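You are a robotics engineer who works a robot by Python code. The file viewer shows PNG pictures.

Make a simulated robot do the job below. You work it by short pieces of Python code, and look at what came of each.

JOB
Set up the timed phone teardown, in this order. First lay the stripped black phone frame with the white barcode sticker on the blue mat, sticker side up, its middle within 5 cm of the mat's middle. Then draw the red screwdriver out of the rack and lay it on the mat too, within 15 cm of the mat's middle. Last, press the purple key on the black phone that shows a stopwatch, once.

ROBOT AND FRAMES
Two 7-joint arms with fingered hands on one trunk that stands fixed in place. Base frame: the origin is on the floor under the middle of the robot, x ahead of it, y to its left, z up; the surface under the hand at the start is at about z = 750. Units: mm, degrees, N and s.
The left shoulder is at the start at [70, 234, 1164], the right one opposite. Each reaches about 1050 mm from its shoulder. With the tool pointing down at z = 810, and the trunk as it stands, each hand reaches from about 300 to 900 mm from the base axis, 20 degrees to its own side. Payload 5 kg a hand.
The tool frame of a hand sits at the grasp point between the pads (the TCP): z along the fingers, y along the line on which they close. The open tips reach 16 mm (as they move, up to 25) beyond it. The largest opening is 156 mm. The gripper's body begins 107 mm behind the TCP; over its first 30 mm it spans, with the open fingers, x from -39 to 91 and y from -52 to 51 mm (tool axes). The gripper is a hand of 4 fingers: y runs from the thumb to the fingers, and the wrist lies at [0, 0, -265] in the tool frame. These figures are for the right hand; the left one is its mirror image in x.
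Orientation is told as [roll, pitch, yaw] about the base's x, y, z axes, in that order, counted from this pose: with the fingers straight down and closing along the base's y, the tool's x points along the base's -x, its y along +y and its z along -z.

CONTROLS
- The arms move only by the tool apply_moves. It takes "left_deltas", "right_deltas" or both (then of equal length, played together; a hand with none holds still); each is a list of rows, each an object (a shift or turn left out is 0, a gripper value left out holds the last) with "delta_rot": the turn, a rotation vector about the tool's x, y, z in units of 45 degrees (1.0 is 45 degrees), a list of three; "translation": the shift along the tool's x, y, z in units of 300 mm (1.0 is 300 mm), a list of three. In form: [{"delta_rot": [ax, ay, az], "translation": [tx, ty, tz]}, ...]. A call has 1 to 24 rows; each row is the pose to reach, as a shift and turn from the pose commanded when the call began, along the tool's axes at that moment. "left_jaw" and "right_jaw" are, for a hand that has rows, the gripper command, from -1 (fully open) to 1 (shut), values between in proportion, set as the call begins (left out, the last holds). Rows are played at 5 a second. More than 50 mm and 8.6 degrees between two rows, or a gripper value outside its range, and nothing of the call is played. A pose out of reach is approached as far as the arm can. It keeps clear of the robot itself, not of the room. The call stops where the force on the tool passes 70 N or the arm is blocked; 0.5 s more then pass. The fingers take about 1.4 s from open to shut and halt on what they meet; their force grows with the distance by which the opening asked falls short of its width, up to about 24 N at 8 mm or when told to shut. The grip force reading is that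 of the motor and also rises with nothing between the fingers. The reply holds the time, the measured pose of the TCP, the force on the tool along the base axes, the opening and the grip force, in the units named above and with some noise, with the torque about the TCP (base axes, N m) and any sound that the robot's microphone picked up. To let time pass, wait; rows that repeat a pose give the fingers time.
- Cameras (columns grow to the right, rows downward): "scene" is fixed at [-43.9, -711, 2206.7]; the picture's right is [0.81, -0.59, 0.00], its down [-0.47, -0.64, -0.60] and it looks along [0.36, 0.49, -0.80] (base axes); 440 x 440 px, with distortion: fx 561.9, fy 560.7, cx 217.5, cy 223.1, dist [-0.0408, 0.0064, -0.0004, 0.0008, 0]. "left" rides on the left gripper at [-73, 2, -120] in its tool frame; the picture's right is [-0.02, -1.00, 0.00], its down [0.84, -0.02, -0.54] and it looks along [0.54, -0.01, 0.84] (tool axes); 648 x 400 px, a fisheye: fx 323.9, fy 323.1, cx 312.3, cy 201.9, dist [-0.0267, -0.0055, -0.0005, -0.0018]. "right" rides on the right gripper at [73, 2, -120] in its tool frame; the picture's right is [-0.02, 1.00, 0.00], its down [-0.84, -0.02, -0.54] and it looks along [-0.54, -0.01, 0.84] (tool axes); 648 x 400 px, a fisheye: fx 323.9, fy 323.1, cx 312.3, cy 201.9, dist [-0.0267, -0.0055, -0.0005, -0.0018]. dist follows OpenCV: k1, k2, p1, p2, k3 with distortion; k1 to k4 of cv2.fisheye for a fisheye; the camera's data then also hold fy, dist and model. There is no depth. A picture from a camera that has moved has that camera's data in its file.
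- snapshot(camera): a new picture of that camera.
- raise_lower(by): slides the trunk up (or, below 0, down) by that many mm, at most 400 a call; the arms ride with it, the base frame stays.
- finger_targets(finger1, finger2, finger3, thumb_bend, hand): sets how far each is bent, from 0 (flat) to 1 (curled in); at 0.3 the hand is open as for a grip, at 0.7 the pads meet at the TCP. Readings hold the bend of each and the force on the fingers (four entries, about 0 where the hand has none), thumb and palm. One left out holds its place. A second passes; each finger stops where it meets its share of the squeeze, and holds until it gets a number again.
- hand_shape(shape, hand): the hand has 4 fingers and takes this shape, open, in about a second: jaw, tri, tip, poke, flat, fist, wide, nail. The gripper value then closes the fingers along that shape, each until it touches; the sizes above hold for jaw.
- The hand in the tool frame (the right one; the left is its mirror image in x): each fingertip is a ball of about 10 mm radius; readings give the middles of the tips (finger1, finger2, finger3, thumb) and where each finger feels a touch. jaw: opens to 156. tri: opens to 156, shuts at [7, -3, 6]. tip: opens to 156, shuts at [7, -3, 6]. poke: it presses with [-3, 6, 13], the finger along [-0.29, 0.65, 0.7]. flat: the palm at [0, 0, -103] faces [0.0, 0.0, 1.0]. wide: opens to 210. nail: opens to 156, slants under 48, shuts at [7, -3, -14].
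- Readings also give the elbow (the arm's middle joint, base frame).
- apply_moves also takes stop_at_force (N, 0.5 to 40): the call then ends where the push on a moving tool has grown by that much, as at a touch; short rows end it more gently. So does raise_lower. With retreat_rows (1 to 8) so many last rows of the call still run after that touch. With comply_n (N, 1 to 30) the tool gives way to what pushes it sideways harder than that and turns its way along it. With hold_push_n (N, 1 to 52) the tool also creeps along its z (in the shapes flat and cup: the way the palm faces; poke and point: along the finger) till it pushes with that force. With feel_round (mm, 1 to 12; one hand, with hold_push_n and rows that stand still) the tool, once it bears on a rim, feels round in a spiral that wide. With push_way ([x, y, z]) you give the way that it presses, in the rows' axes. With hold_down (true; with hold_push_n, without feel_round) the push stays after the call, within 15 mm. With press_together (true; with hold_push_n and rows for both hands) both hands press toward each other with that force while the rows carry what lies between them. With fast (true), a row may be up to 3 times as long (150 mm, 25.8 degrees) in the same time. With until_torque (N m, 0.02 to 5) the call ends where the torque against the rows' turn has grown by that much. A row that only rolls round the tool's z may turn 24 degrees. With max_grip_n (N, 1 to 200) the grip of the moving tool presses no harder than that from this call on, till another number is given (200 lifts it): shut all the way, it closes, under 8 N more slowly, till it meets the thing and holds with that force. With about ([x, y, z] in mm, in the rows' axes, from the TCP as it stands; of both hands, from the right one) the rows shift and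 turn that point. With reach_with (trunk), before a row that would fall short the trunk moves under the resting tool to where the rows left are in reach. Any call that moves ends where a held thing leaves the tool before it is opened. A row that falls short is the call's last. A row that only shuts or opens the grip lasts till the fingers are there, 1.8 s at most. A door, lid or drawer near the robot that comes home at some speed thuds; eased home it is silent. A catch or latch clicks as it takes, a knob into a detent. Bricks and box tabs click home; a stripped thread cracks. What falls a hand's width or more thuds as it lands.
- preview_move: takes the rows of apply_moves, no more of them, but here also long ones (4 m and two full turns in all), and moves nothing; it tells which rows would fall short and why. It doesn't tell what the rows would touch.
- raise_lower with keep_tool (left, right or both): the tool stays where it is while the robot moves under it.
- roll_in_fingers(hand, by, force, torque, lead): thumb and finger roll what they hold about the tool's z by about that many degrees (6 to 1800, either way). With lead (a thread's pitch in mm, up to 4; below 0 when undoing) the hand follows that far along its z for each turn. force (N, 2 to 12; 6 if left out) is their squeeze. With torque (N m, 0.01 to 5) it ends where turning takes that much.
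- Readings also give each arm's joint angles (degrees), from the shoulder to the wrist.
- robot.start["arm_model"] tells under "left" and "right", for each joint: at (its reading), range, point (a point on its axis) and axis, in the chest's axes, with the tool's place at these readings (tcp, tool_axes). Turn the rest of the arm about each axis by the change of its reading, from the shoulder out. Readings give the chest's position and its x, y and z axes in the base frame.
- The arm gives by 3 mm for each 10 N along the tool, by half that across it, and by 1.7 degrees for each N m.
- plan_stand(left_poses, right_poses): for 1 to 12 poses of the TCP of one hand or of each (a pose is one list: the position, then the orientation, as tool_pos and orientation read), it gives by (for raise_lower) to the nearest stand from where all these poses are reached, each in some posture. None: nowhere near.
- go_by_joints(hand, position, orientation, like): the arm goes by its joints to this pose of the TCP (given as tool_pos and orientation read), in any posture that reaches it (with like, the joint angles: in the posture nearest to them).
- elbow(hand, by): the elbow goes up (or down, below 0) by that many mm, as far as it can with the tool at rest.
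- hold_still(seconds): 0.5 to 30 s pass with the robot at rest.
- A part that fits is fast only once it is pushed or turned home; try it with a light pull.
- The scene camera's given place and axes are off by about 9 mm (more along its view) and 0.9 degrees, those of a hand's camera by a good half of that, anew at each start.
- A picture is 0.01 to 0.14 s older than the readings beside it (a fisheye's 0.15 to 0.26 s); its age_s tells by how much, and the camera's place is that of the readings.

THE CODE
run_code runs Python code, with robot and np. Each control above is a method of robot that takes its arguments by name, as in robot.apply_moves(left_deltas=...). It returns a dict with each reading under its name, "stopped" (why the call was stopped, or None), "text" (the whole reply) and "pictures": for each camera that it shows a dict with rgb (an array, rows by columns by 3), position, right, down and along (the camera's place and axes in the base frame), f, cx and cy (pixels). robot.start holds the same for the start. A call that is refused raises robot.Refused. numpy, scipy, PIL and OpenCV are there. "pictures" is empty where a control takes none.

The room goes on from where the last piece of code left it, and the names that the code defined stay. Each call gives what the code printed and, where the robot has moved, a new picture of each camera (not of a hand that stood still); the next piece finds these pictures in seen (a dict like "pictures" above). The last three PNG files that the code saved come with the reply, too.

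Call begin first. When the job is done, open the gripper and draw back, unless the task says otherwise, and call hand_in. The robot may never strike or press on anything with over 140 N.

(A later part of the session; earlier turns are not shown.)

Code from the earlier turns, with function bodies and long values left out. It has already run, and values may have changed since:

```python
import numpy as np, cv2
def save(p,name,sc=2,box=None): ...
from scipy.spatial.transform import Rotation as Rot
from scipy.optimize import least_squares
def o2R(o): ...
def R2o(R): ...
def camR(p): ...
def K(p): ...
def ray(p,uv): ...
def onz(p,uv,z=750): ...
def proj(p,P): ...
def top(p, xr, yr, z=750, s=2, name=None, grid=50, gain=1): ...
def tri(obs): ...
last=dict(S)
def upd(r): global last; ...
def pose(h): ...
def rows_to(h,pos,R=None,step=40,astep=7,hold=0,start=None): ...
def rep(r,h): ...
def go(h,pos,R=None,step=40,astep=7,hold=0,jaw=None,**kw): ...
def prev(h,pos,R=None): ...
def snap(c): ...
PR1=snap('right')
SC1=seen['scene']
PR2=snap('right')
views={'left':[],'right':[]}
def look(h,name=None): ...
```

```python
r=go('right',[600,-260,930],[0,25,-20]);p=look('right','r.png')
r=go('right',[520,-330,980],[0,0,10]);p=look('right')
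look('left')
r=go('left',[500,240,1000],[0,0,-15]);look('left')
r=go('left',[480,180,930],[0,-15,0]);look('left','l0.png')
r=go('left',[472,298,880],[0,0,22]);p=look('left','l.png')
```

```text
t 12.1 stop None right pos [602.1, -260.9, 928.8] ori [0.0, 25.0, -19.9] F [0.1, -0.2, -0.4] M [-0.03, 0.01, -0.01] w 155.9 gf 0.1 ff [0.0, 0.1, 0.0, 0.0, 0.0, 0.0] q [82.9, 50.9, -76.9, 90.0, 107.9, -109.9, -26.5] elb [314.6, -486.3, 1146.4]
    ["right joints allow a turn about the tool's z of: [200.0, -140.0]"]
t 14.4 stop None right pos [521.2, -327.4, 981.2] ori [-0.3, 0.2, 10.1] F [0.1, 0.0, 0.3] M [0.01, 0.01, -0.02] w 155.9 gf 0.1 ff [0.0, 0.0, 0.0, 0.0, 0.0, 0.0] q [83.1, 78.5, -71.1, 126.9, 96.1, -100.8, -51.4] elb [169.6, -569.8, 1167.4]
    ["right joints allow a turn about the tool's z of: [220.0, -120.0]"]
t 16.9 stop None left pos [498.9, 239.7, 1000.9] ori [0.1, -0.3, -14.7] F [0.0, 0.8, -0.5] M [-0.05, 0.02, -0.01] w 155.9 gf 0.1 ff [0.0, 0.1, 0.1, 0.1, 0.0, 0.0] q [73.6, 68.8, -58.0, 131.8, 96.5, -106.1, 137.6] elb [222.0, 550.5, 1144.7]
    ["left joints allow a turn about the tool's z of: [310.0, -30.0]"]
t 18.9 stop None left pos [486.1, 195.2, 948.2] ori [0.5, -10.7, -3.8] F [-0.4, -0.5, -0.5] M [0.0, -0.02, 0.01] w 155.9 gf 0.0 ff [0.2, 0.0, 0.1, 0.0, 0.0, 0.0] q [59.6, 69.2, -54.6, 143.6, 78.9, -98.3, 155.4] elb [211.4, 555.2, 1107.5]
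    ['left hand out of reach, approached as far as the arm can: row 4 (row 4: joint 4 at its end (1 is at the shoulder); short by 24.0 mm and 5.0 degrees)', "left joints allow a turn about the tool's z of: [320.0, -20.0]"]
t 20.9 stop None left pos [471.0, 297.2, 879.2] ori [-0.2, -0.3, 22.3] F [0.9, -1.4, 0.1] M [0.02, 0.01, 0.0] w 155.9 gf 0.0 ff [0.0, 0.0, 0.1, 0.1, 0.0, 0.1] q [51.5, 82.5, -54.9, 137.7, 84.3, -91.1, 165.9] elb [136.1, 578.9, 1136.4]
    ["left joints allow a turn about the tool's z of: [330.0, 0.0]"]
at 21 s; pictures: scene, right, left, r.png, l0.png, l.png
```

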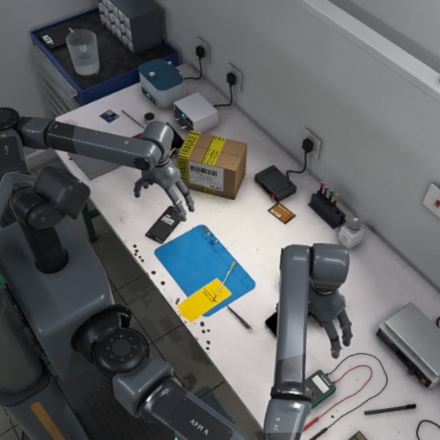

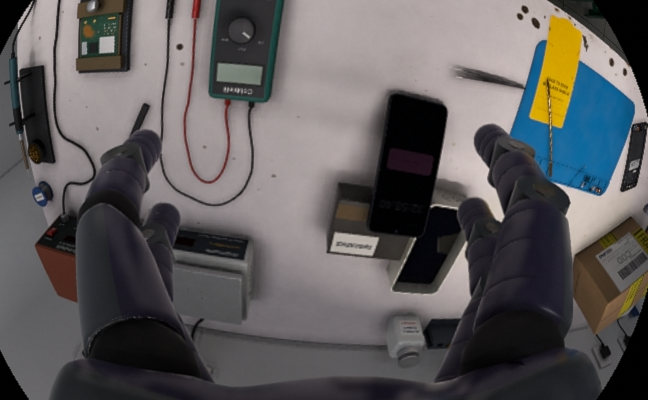

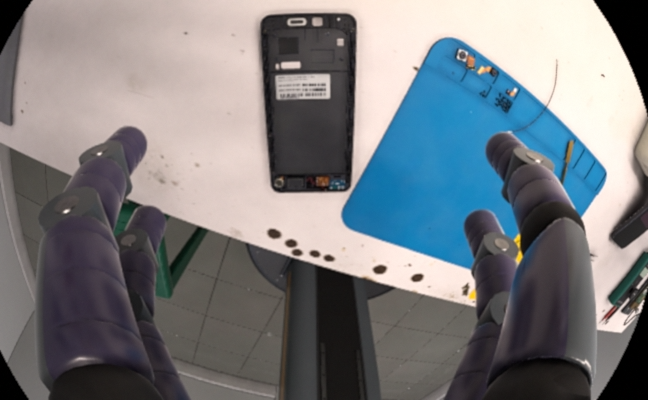

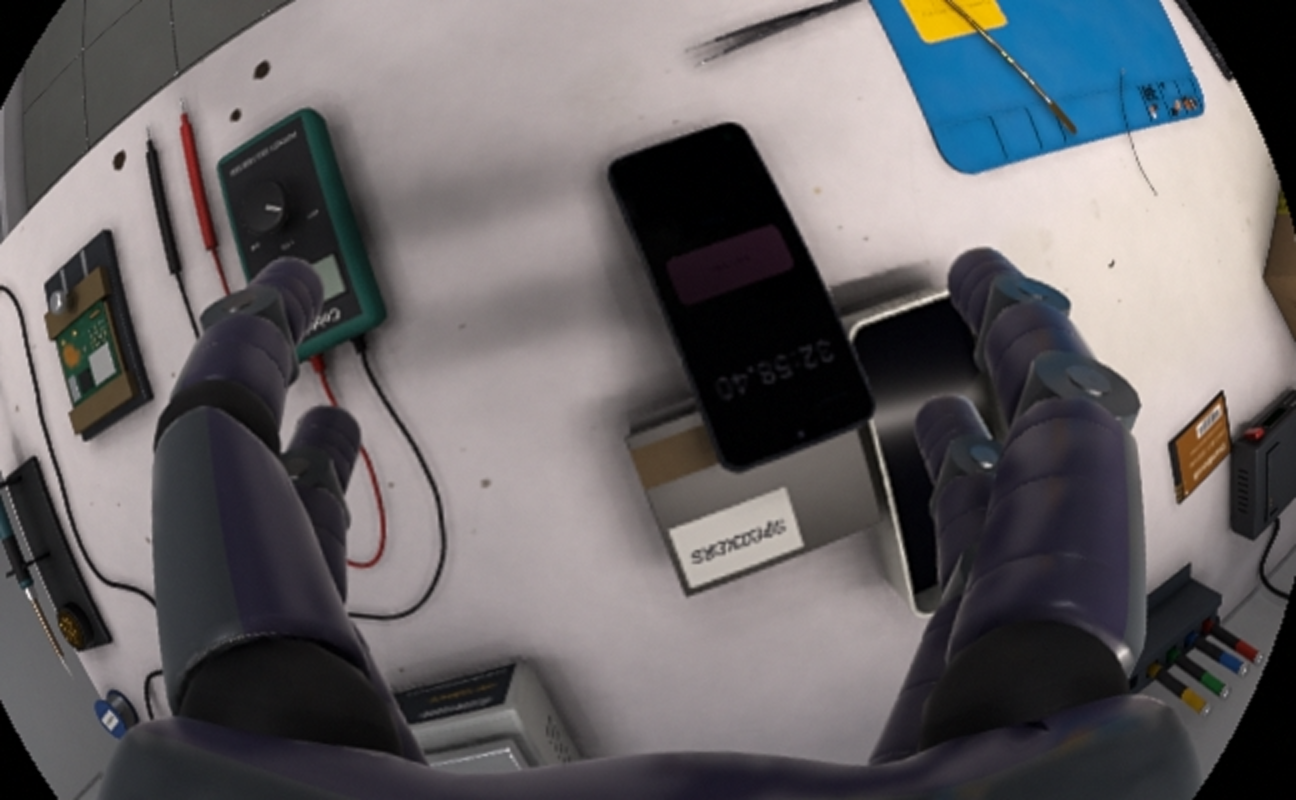

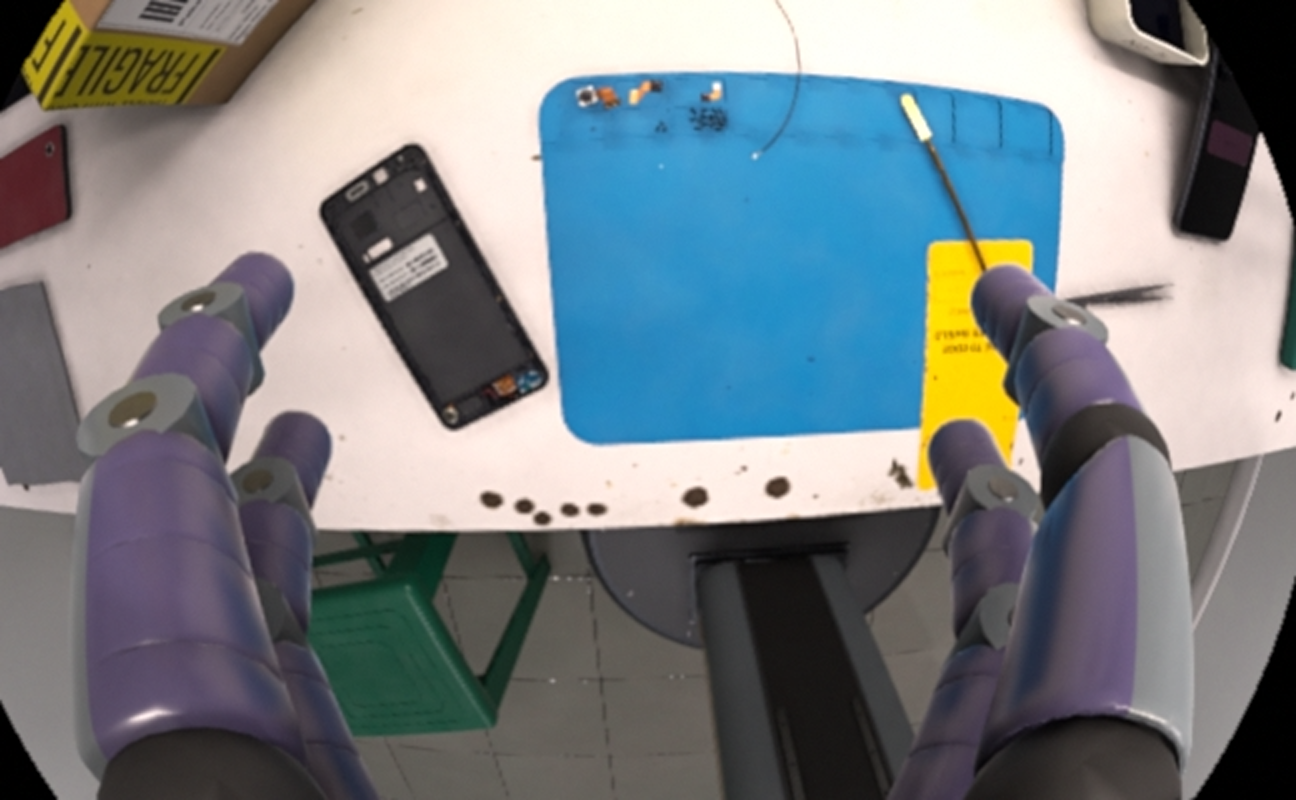

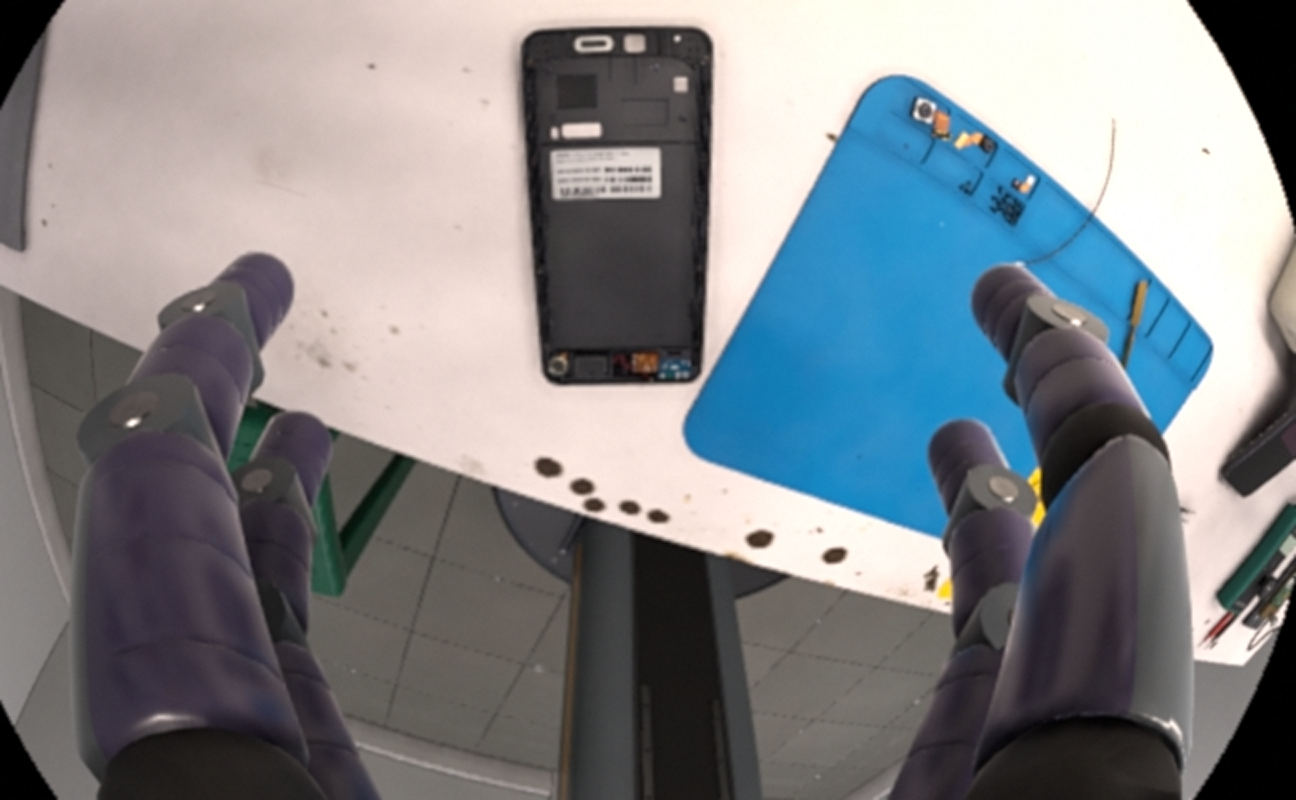

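```python
def corr(p,x):
    q=dict(p);Rc=camR(p)
    Rn=Rc@Rot.from_rotvec(x[:3],degrees=True).as_matrix()
    q['right'],q['down'],q['along']=Rn[:,0],Rn[:,1],Rn[:,2]
    q['position']=np.array(p['position'])+Rc@x[3:6]
    return q
def fmask(h):
    st=np.stack([v['rgb'] for v in views[h][:5]]).astype(float)
    m=np.ones((400,648),np.uint8)*255
    if h=='left':
        cv2.fillPoly(m,[np.array([[20,400],[30,200],[110,118],[155,120],[175,210],[200,400]]),np.array([[430,400],[455,205],[478,125],[525,125],[600,210],[610,400]])],0)
    else:
        cv2.fillPoly(m,[np.array([[40,400],[70,200],[125,120],[170,125],[190,210],[215,365],[430,365],[450,200],[465,118],[510,118],[580,190],[610,400]])],0)
    yy,xx=np.mgrid[:400,:648];m[np.hypot(xx-312,yy-202)>315]=0
    return m
def feats(p,h,xr,yr,s=1.5):
    im=top(p,xr,yr,s=s,grid=0);q=dict(p);q['rgb']=np.dstack([fmask(h)]*3);m=top(q,xr,yr,s=s,grid=0)[...,0]
    m=cv2.erode((m>250).astype(np.uint8)*255,np.ones((9,9)))
    g=cv2.cvtColor(im,cv2.COLOR_RGB2GRAY)
    kp,de=cv2.SIFT_create(contrastThreshold=0.02).detectAndCompute(g,m)
    P=np.array([[xr[1]-k.pt[1]/s,yr[1]-k.pt[0]/s,750] for k in kp])
    return P,proj(p,P),de
def calib(h,vs,xr,yr):
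    F=[feats(p,h,xr,yr) for p in vs];M=[]
    bf=cv2.BFMatcher()
    for i in range(len(vs)):
        for j in range(i):
            for a,b in bf.knnMatch(F[i][2],F[j][2],k=2):
                if a.distance<0.75*b.distance and np.linalg.norm(F[i][0][a.queryIdx]-F[j][0][a.trainIdx])<40:
                    M.append((i,j,*F[i][1][a.queryIdx],*F[j][1][a.trainIdx]))
    M=np.array(M);print(len(M),'matches')
    def res(x,full=False):
        q=[corr(p,x) for p in vs];out=[];Z=[]
        for i in range(len(vs)):
            for j in range(i):
                m=M[(M[:,0]==i)&(M[:,1]==j)]
                if not len(m): continue
                d1=ray(q[i],m[:,2:4]);d2=ray(q[j],m[:,4:6]);o1=q[i]['position'];o2=q[j]['position']
                b=(d1*d2).sum(1);w=o1-o2;d=d1@w;e=d2@w
                s1=(b*e-d)/(1-b*b);s2=(e-b*d)/(1-b*b)
                n=np.cross(d1,d2);n/=np.linalg.norm(n,axis=1,keepdims=True)
                out.append((n@w)/(abs(s1)+abs(s2))*324);Z.append((o1+d1*s1[:,None]+o2+d2*s2[:,None])/2)
        out=np.concatenate(out)
        if full: return out,np.concatenate(Z)
        return np.r_[out,x[:3]/0.5,x[3:]/3]
    s=least_squares(res,np.zeros(6),loss='soft_l1',f_scale=0.3)
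    for x in (np.zeros(6),s.x):
        o,Z=res(x,True);print(np.round(x,2),'med',np.median(abs(o)),'z pct',np.round(np.percentile(Z[abs(o)<1,2],[10,25,50,75]),1))
    return s.x
CX={}
CX['left']=calib('left',views['left'],(325,750),(-250,600))
CX['right']=calib('right',views['right'],(325,980),(-550,350))
```

```text
450 matches
[0. 0. 0. 0. 0. 0.] med 0.5361074495152998 z pct [746.9 750.5 752.6 754.9]
[-0.22 -0.32  0.84  0.39  0.2   1.9 ] med 0.13654788321995398 z pct [752.6 754.1 755.2 757.3]
439 matches
[0. 0. 0. 0. 0. 0.] med 0.9880963744473064 z pct [734.3 738.5 748.6 783.8]
[ -0.06   0.48  -0.43  -6.41   5.97 -14.88] med 0.2584934383398284 z pct [754.1 755.5 760.5 786.1]
at 21 s; pictures: none, as the robot has not moved
```

```python
def C(p,h='left'): return corr(p,CX[h])
v=views['left']
top(C(v[3]),(360,600),(200,400),z=758,s=4,name='a.png',grid=20)
top(C(v[2]),(320,640),(-100,380),z=754,s=2.5,name='b.png',grid=20)
save(v[3],'c.png',5,(240,0,380,210))
```

```text
at 21 s; pictures: a.png, b.png, c.png
```

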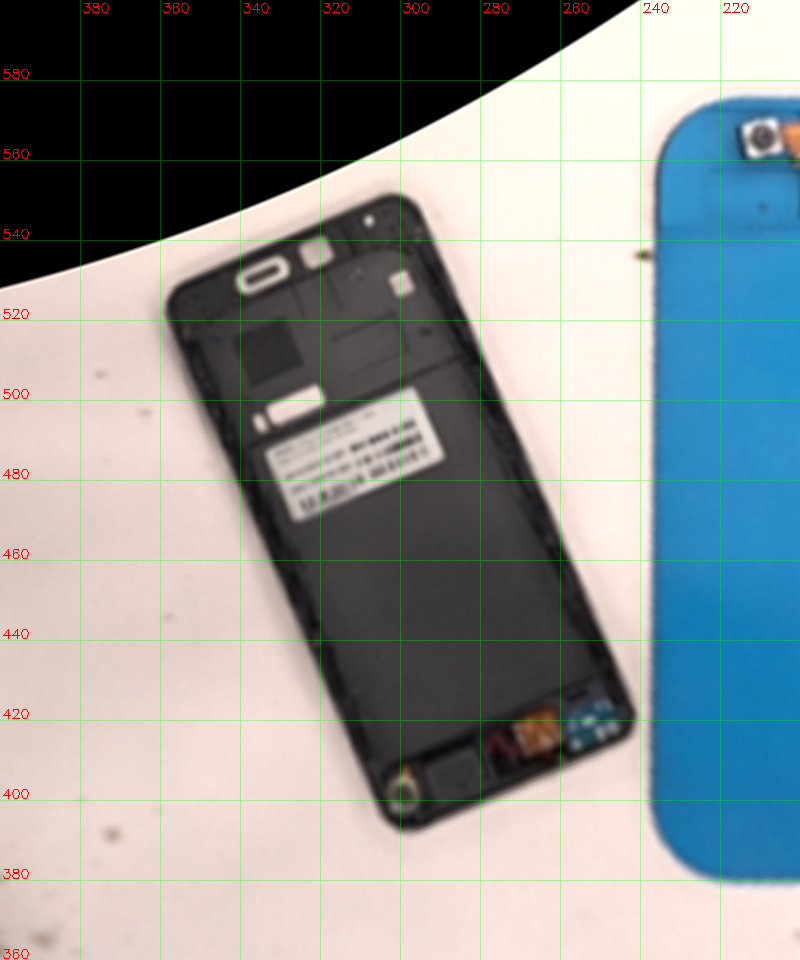

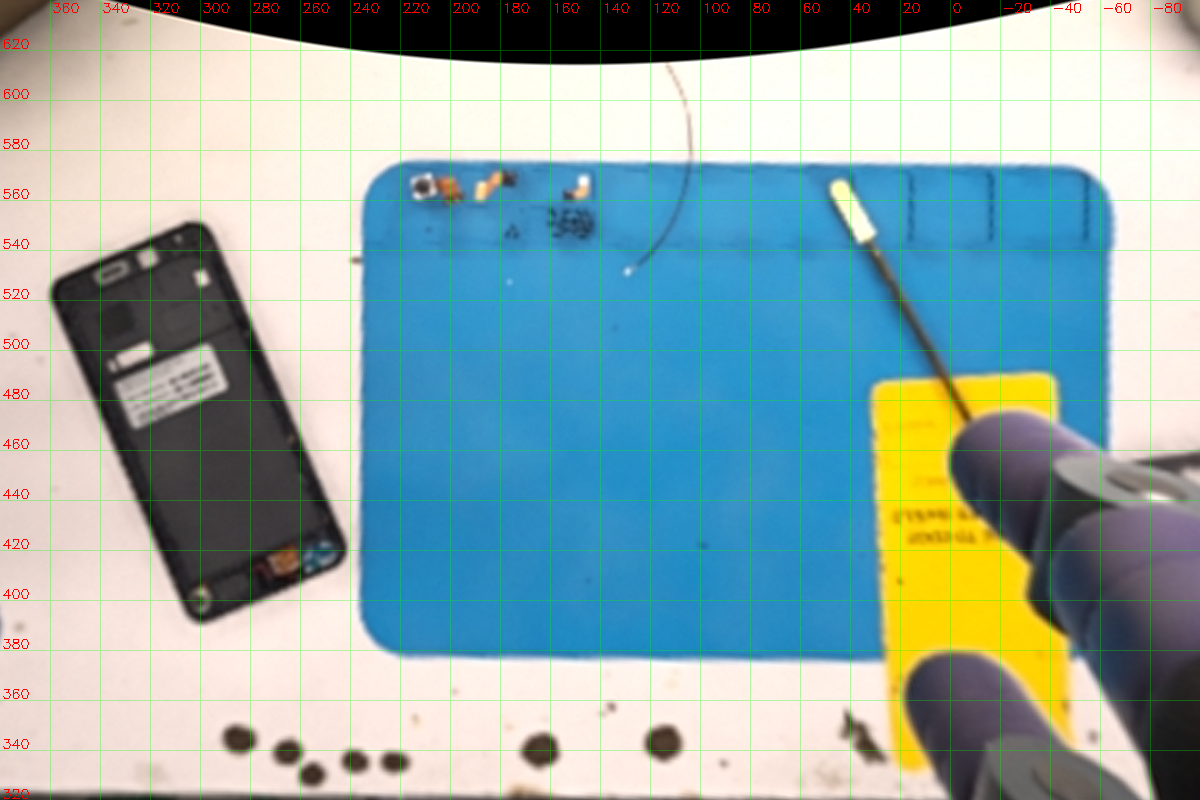

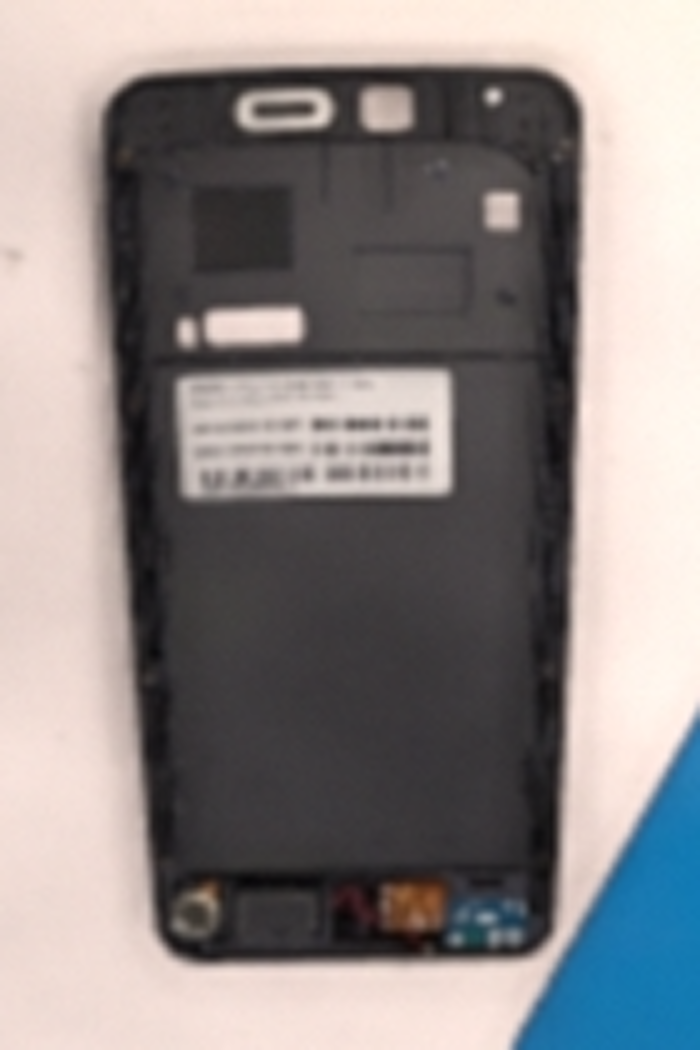

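```python
r=go('left',[472,300,920],[0,0,0],jaw=0.1,hold=4);print(r['left_fingertips'])
r=go('left',[472,300,920],[0,0,-90],astep=8);look('left')
r=go('left',[472,300,900],[0,0,-156.5],astep=8,jaw=-0.15);p=look('left','l.png');print(last['left_fingertips'],last['left_grip_width'])
```

```text
t 23.5 stop None left pos [471.0, 300.6, 918.7] ori [-0.2, -0.1, 0.1] F [0.0, 0.3, 0.8] M [0.03, 0.01, 0.04] w 65.0 gf 0.1 ff [0.0, 0.0, 0.0, 0.0, 0.1, 0.0] q [54.5, 82.6, -51.1, 137.4, 89.8, -95.4, 143.5] elb [137.7, 581.0, 1142.0]
    ["left joints allow a turn about the tool's z of: [310.0, -20.0]"]
[[-22.1, 40.0, 6.3], [22.1, 39.6, 6.0], [21.7, -40.3, 5.6], [-22.7, -44.4, 6.6]]
t 26.3 stop None left pos [474.5, 299.9, 919.1] ori [-0.2, -0.1, -90.3] F [-0.5, -0.2, 0.6] M [0.02, 0.01, 0.0] w 69.6 gf 0.0 ff [0.0, 0.0, 0.0, 0.0, 0.0, 0.0] q [55.0, 82.0, -51.7, 136.9, 89.7, -95.8, 53.1] elb [141.4, 577.7, 1142.5]
    ["left joints allow a turn about the tool's z of: [220.0, -110.0]"]
t 29.1 stop None left pos [469.3, 301.3, 901.3] ori [-0.2, 0.2, -156.7] F [0.1, 0.5, -0.6] M [0.01, -0.04, 0.05] w 89.3 gf 0.0 ff [0.1, 0.1, 0.1, 0.0, 0.0, 0.0] q [51.8, 82.7, -51.7, 137.8, 87.0, -93.8, -13.1] elb [138.4, 579.6, 1142.2]
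    ["left joints allow a turn about the tool's z of: [150.0, -180.0]"]
[[-22.1, 53.9, 6.0], [21.5, 54.2, 5.6], [21.8, -54.9, 6.2], [-21.6, -53.3, 6.2]] 89.3
at 30 s; pictures: scene, left, l.png
```

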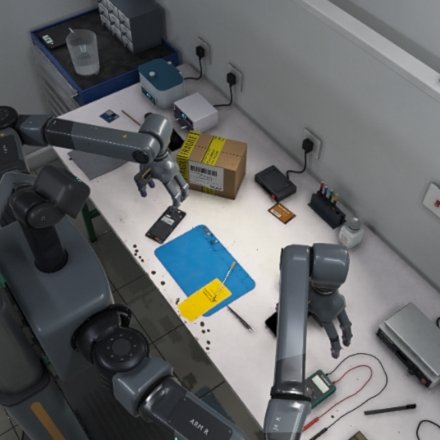

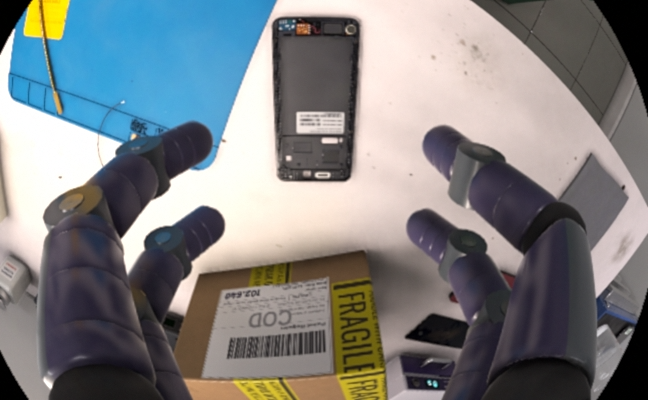

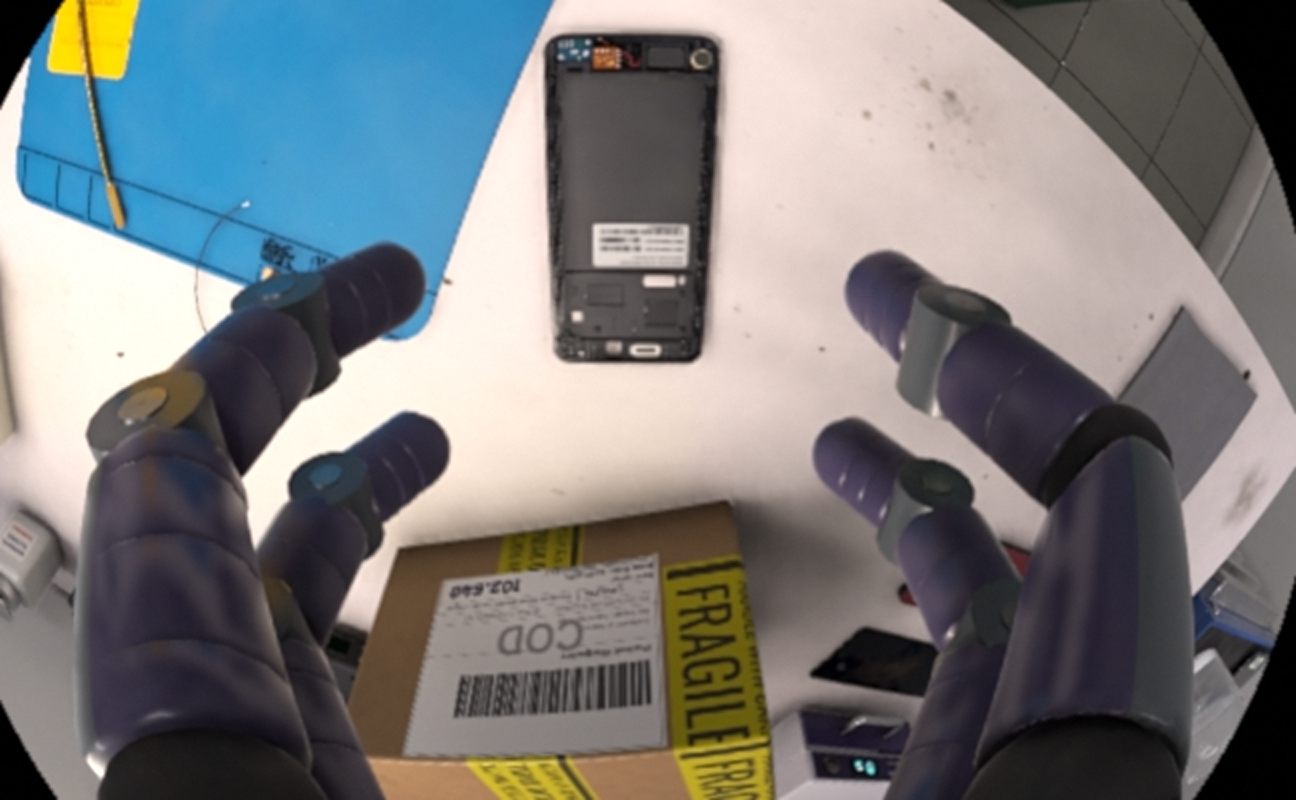

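```python
r=go('left',[472,300,803],[0,0,-156.5],step=25,jaw=-0.06,hold=2);p=look('left','l.png')
CX['left']=calib('left',views['left'],(325,750),(-250,600))
top(C(p),(360,600),(200,400),z=758,s=4,name='a.png',grid=20)
print(pose('left'))
```

```text
t 31.0 stop None left pos [472.5, 297.9, 802.1] ori [-0.2, 0.2, -156.4] F [0.0, 0.0, -0.8] M [-0.04, 0.03, -0.01] w 82.2 gf 0.0 ff [0.0, 0.0, 0.0, 0.0, 0.0, 0.0] q [43.0, 80.3, -58.7, 135.0, 73.9, -84.5, -13.1] elb [141.2, 579.1, 1115.6]
    ["left joints allow a turn about the tool's z of: [150.0, -180.0]"]
1139 matches
[0. 0. 0. 0. 0. 0.] med 0.8864490067254284 z pct [742.5 746.4 751.1 753.8]
[-0.32 -0.34  0.48 -0.8  -1.56  2.35] med 0.25309875447383945 z pct [748.8 751.4 753.7 755.6]
(array([472.5, 297.7, 802. ]), array([[ 9.17058678e-01,  3.98749069e-01, -1.60057096e-03],
       [ 3.98748462e-01, -9.17060074e-01, -6.95948061e-04],
       [-1.74532837e-03,  5.42101086e-20, -9.99998477e-01]]))
at 32 s; pictures: scene, left, l.png, a.png
```

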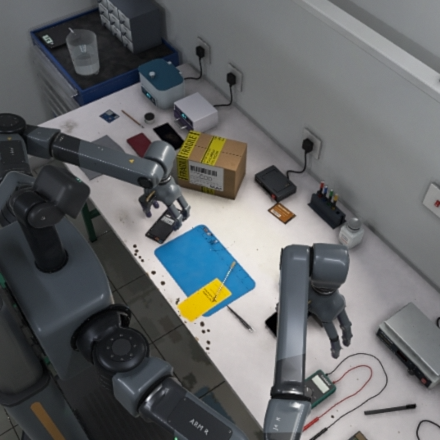

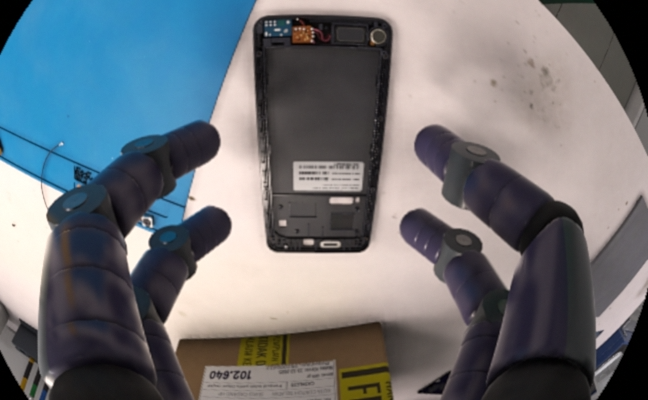

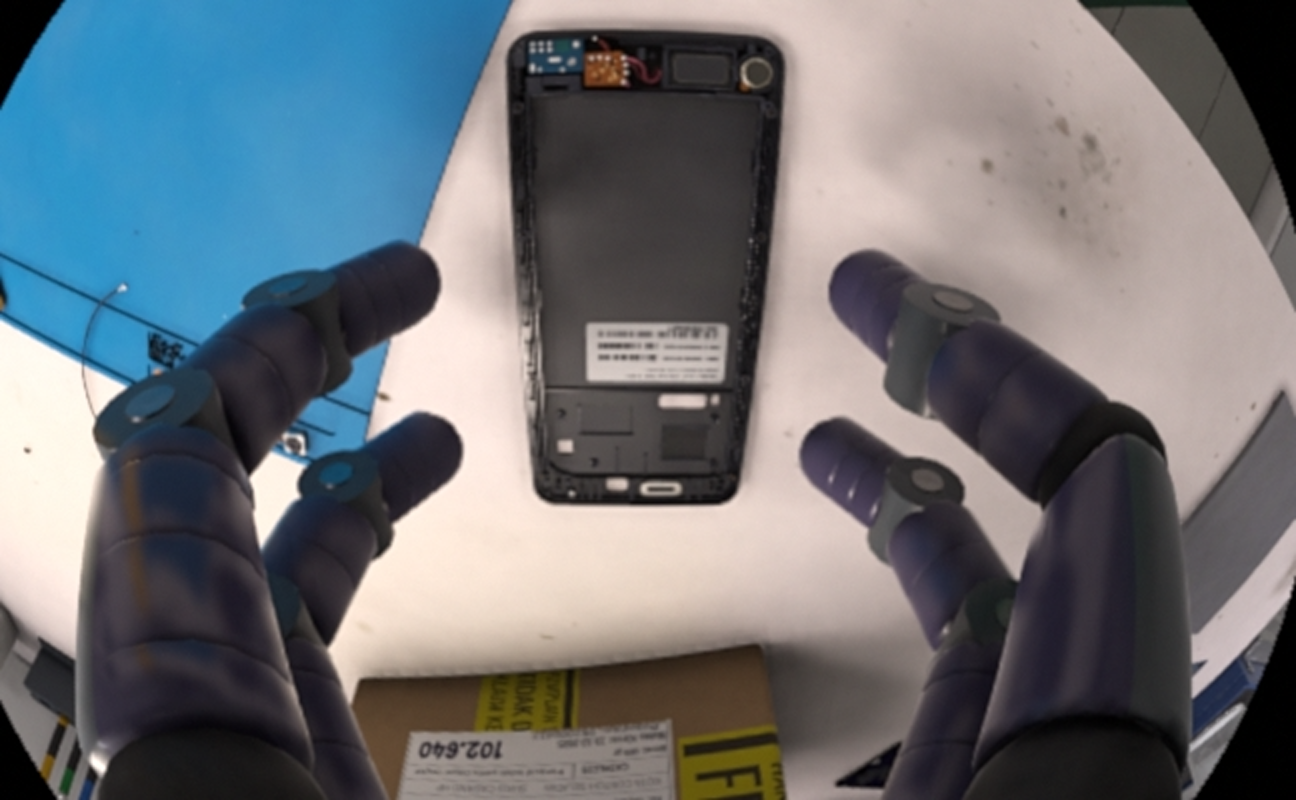

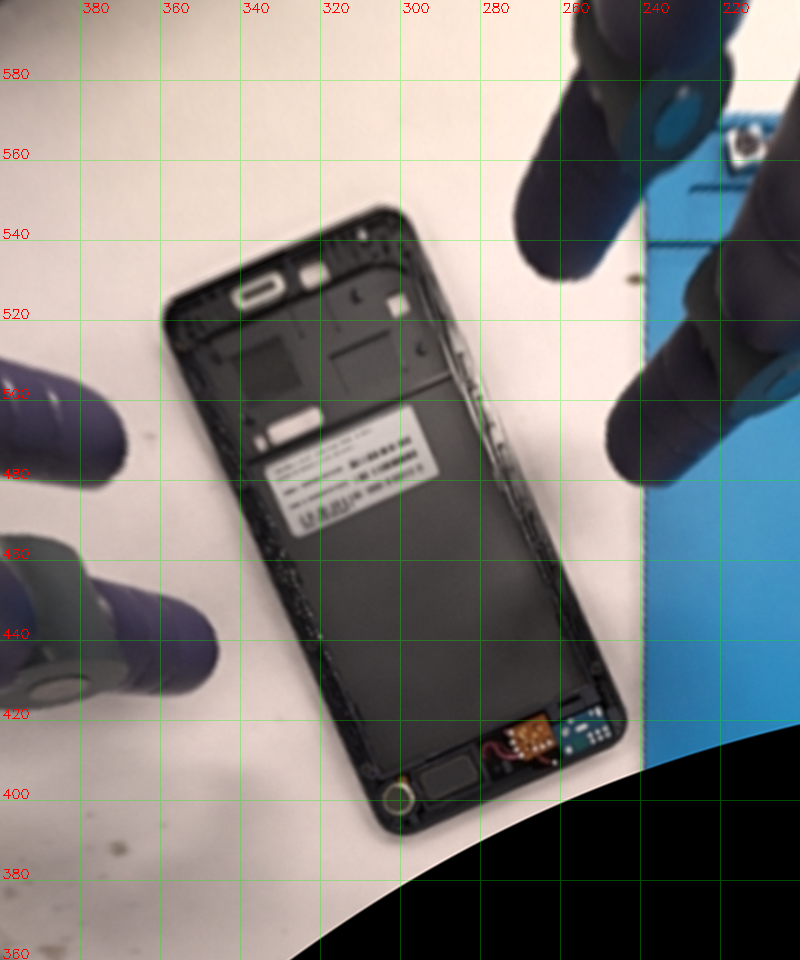

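```python
r=go('left',[471,301.5,782],[0,0,-156.5],step=10,hold=2)
r=go('left',[471,301.5,760],[0,0,-156.5],step=1.5,stop_at_force=2.5)
print(r['text'])
p=look('left','l.png');rep(last,'left')
```

```text
t 32.7 stop None left pos [473.4, 303.5, 781.9] ori [0.1, -0.2, -156.5] F [0.1, -0.1, 0.2] M [0.01, -0.03, 0.0] w 82.2 gf 0.2 ff [0.0, 0.0, 0.1, 0.1, 0.1, 0.0] q [41.4, 80.3, -59.8, 133.7, 72.5, -82.3, -14.0] elb [140.6, 577.5, 1112.0]
    ["left joints allow a turn about the tool's z of: [150.0, -180.0]"]
t 35.8 stop stopped in row 13 (left hand): the force on the tool changed by as much as was asked; the commanded pose now lies on the row's line, as far along as the tool got left pos [471.7, 302.5, 768.0] ori [-0.1, 0.1, -156.6] F [0.1, 0.0, 1.0] M [-0.01, -0.02, 0.0] w 82.1 gf 0.0 ff [0.7, 0.1, 0.0, 0.0, 0.0, 0.0] q [40.1, 79.5, -60.9, 133.3, 69.9, -81.2, -13.4] elb [140.6, 575.3, 1107.1]
    ["left joints allow a turn about the tool's z of: [160.0, -180.0]", "stopped in row 13 (left hand): the force on the tool changed by as much as was asked; the commanded pose now lies on the row's line, as far along as the tool got"]
time: 35.8
left_tool_pos: [471.7, 302.5, 768.0]
left_orientation: [-0.1, 0.1, -156.6]
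left_contact_force: [0.1, 0.0, 1.0]
left_moment: [-0.01, -0.02, 0.0]
left_grip_width: 82.1
left_gripper_force: 0.0
left_shape: jaw
left_bend: [0.49, 0.49, 0.49, 0.49]
left_finger forces: [0.7, 0.1, 0.0, 0.0, 0.0, 0.0]
left_fingertips: [[-22.3, 50.9, 6.1], [22.7, 51.0, 5.8], [22.1, -52.0, 6.0], [-22.4, -51.1, 5.3]]
left_touch: [[-23.8, 51.4, 17.5], -, -, -]
left_joint angles: [40.1, 79.5, -60.9, 133.3, 69.9, -81.2, -13.4]
left_elbow: [140.6, 575.3, 1107.1]
right_tool_pos: [520.4, -328.1, 981.4]
right_orientation: [-0.3, 0.2, 10.0]
right_contact_force: [0.8, -0.1, 1.2]
right_moment: [0.02, 0.01, 0.02]
right_grip_width: 155.9
right_gripper_force: 0.0
right_shape: jaw
right_bend: [0.3, 0.3, 0.3, 0.3]
right_finger forces: [0.0, 0.1, 0.0, 0.0, 0.0, 0.0]
right_fingertips: [[21.8, 87.3, 6.3], [-22.0, 86.7, 5.9], [-21.9, -86.9, 5.7], [22.1, -86.4, 6.4]]
right_joint angles: [83.5, 78.6, -71.8, 126.9, 96.0, -100.5, -51.4]
right_elbow: [169.9, -572.3, 1170.4]
left joints allow a turn about the tool's z of: [160.0, -180.0]
trunk travel left (down, up): [-554.0, 386.0]
chest position: [0.2, 0.2, 1167.9]
chest axes: [[1.0, 0.0, 0.0], [0.0, 1.0, 0.0], [0.0, 0.0, 1.0]]
stopped in row 13 (left hand): the force on the tool changed by as much as was asked; the commanded pose now lies on the row's line, as far along as the tool got
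t 36.4 stop None left pos [471.7, 302.5, 768.0] ori [-0.1, 0.1, -156.6] F [-0.1, -0.3, 1.4] M [-0.07, 0.01, -0.03] w 82.1 gf 0.1 ff [0.7, 0.1, 0.0, 0.0, 0.1, 0.0] q [40.1, 79.5, -60.9, 133.3, 69.9, -81.2, -13.4] elb [141.7, 575.6, 1109.1]
at 36 s; pictures: scene, left, l.png
```

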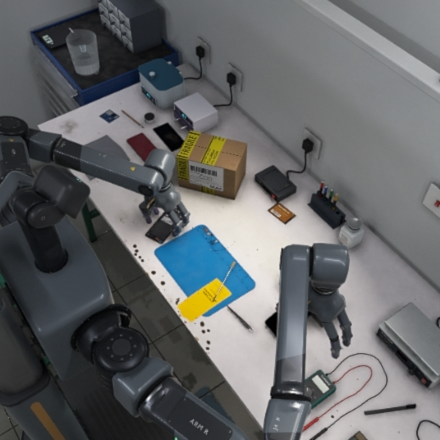

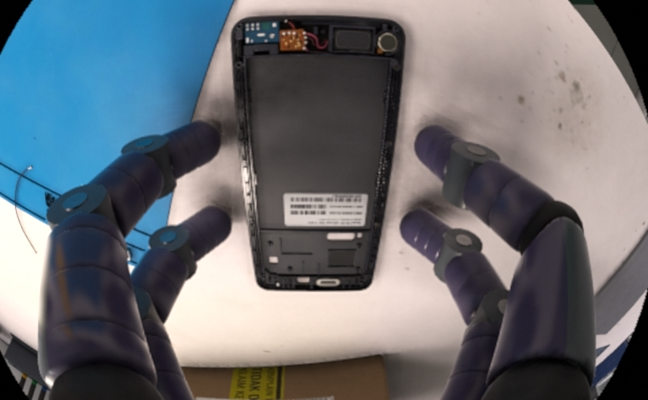

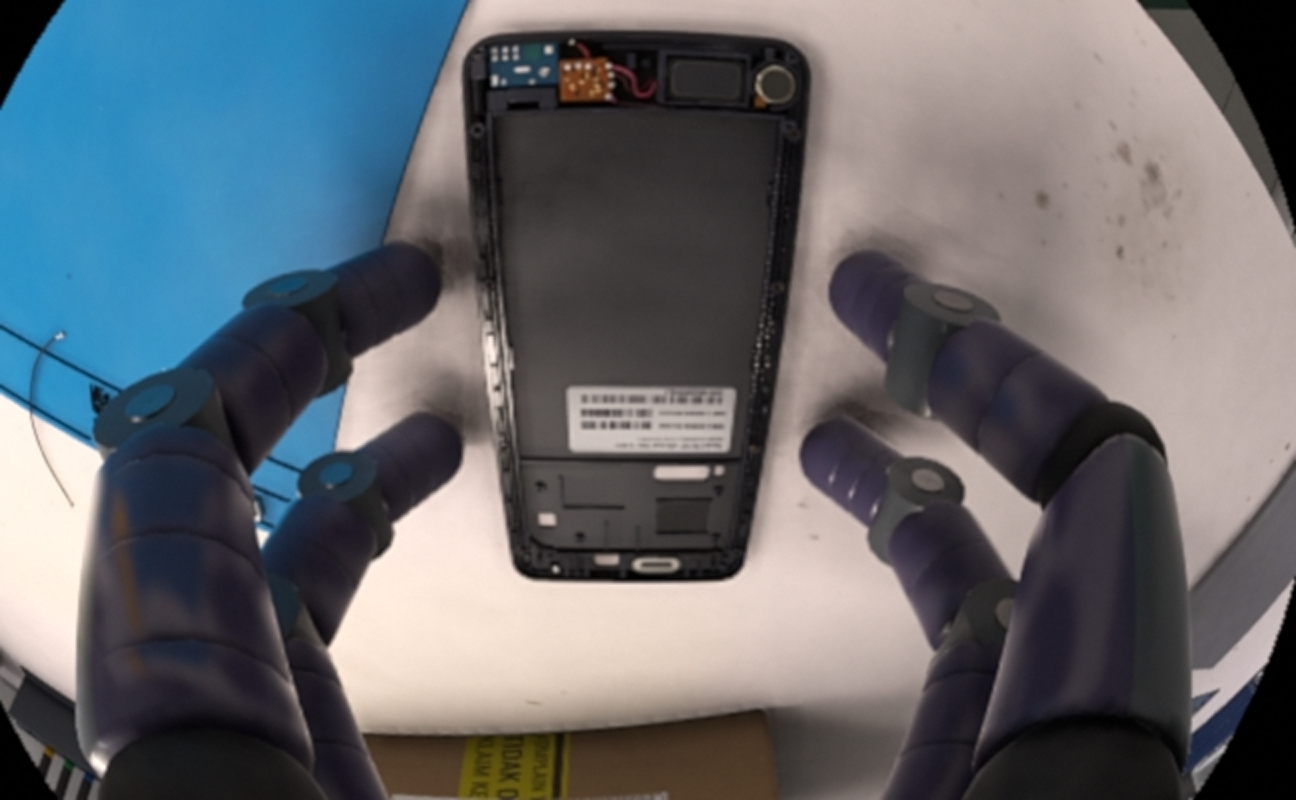

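```python
still=lambda n:[{'translation':[0,0,0]}]*n
r=upd(robot.apply_moves(left_deltas=still(6),left_jaw=0.4,max_grip_n=10));rep(r,'left');print(r['left_fingertips'],r.get('left_touch'))
p=look('left','l.png');rep(last,'left')
```

```text
t 38.2 stop None left pos [472.2, 300.4, 770.6] ori [-0.1, 0.3, -156.5] F [0.2, -1.6, 6.2] M [-0.07, -0.08, 0.04] w 50.7 gf 9.7 ff [7.9, 8.4, 8.8, 0.0, 5.5, 0.0] q [40.3, 79.5, -60.7, 133.4, 70.0, -81.4, -13.2] elb [141.7, 575.6, 1109.1]
    ["left joints allow a turn about the tool's z of: [160.0, -180.0]"]
[[-21.3, 35.1, 5.6], [21.9, 35.4, 5.6], [22.4, -35.4, 6.1], [-21.6, -32.3, 5.1]] [[-25.2, 35.3, 16.1], [18.2, 34.2, 15.9], [24.7, -35.0, 15.5], [-18.3, -35.4, 16.3]]
t 38.8 stop None left pos [472.2, 300.5, 770.5] ori [-0.1, 0.3, -156.3] F [0.3, -1.4, 6.2] M [-0.01, -0.1, 0.04] w 51.2 gf 10.1 ff [8.0, 8.3, 9.4, 0.0, 5.5, 0.0] q [40.3, 79.6, -60.7, 133.5, 69.9, -81.3, -13.2] elb [142.4, 573.7, 1110.6]
at 39 s; pictures: scene, left, l.png
```

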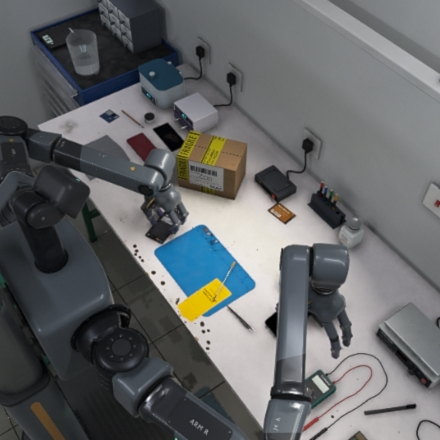

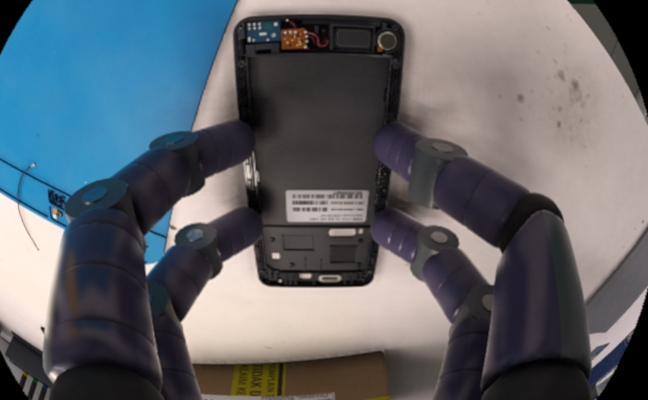

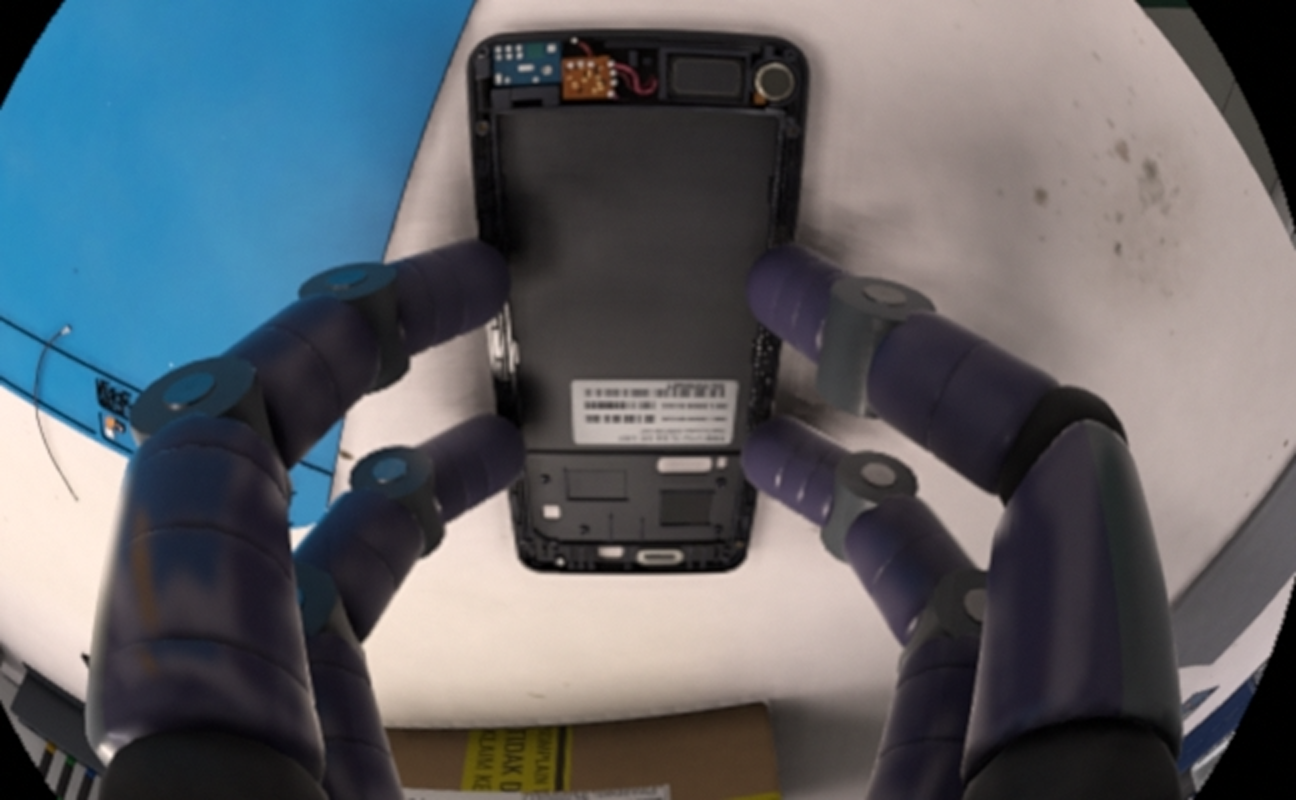

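```python
Pg=p
r=upd(robot.apply_moves(left_deltas=[{'translation':[0,0,-2*(i+1)/300]} for i in range(6)]));rep(r,'left');print(r['left_fingertips'],r.get('left_touch'))
p=look('left','l.png');rep(last,'left')
```

```text
t 40.3 stop None left pos [471.4, 303.3, 779.5] ori [-0.2, 0.1, -156.5] F [0.2, -0.5, 0.1] M [0.02, 0.0, 0.0] w 51.2 gf 10.1 ff [7.0, 7.3, 8.5, 0.0, 5.6, 0.0] q [40.9, 80.0, -59.9, 133.9, 71.3, -82.3, -13.4] elb [139.1, 572.9, 1113.8]
    ["left joints allow a turn about the tool's z of: [150.0, -180.0]"]
[[-21.3, 35.1, 5.6], [21.9, 35.4, 5.6], [22.4, -35.4, 6.1], [-21.6, -32.3, 5.1]] [[-24.4, 35.4, 16.0], [19.6, 34.1, 16.3], [24.4, -34.5, 17.3], [-17.8, -35.1, 16.6]]
t 40.9 stop None left pos [471.5, 303.4, 779.3] ori [-0.2, 0.1, -156.5] F [0.6, 0.3, -0.1] M [0.0, -0.02, -0.02] w 51.2 gf 10.2 ff [6.9, 7.4, 8.5, 0.0, 5.6, 0.0] q [40.9, 80.0, -59.9, 133.9, 71.3, -82.3, -13.4] elb [139.1, 572.9, 1113.8]
at 41 s; pictures: scene, left, l.png
```

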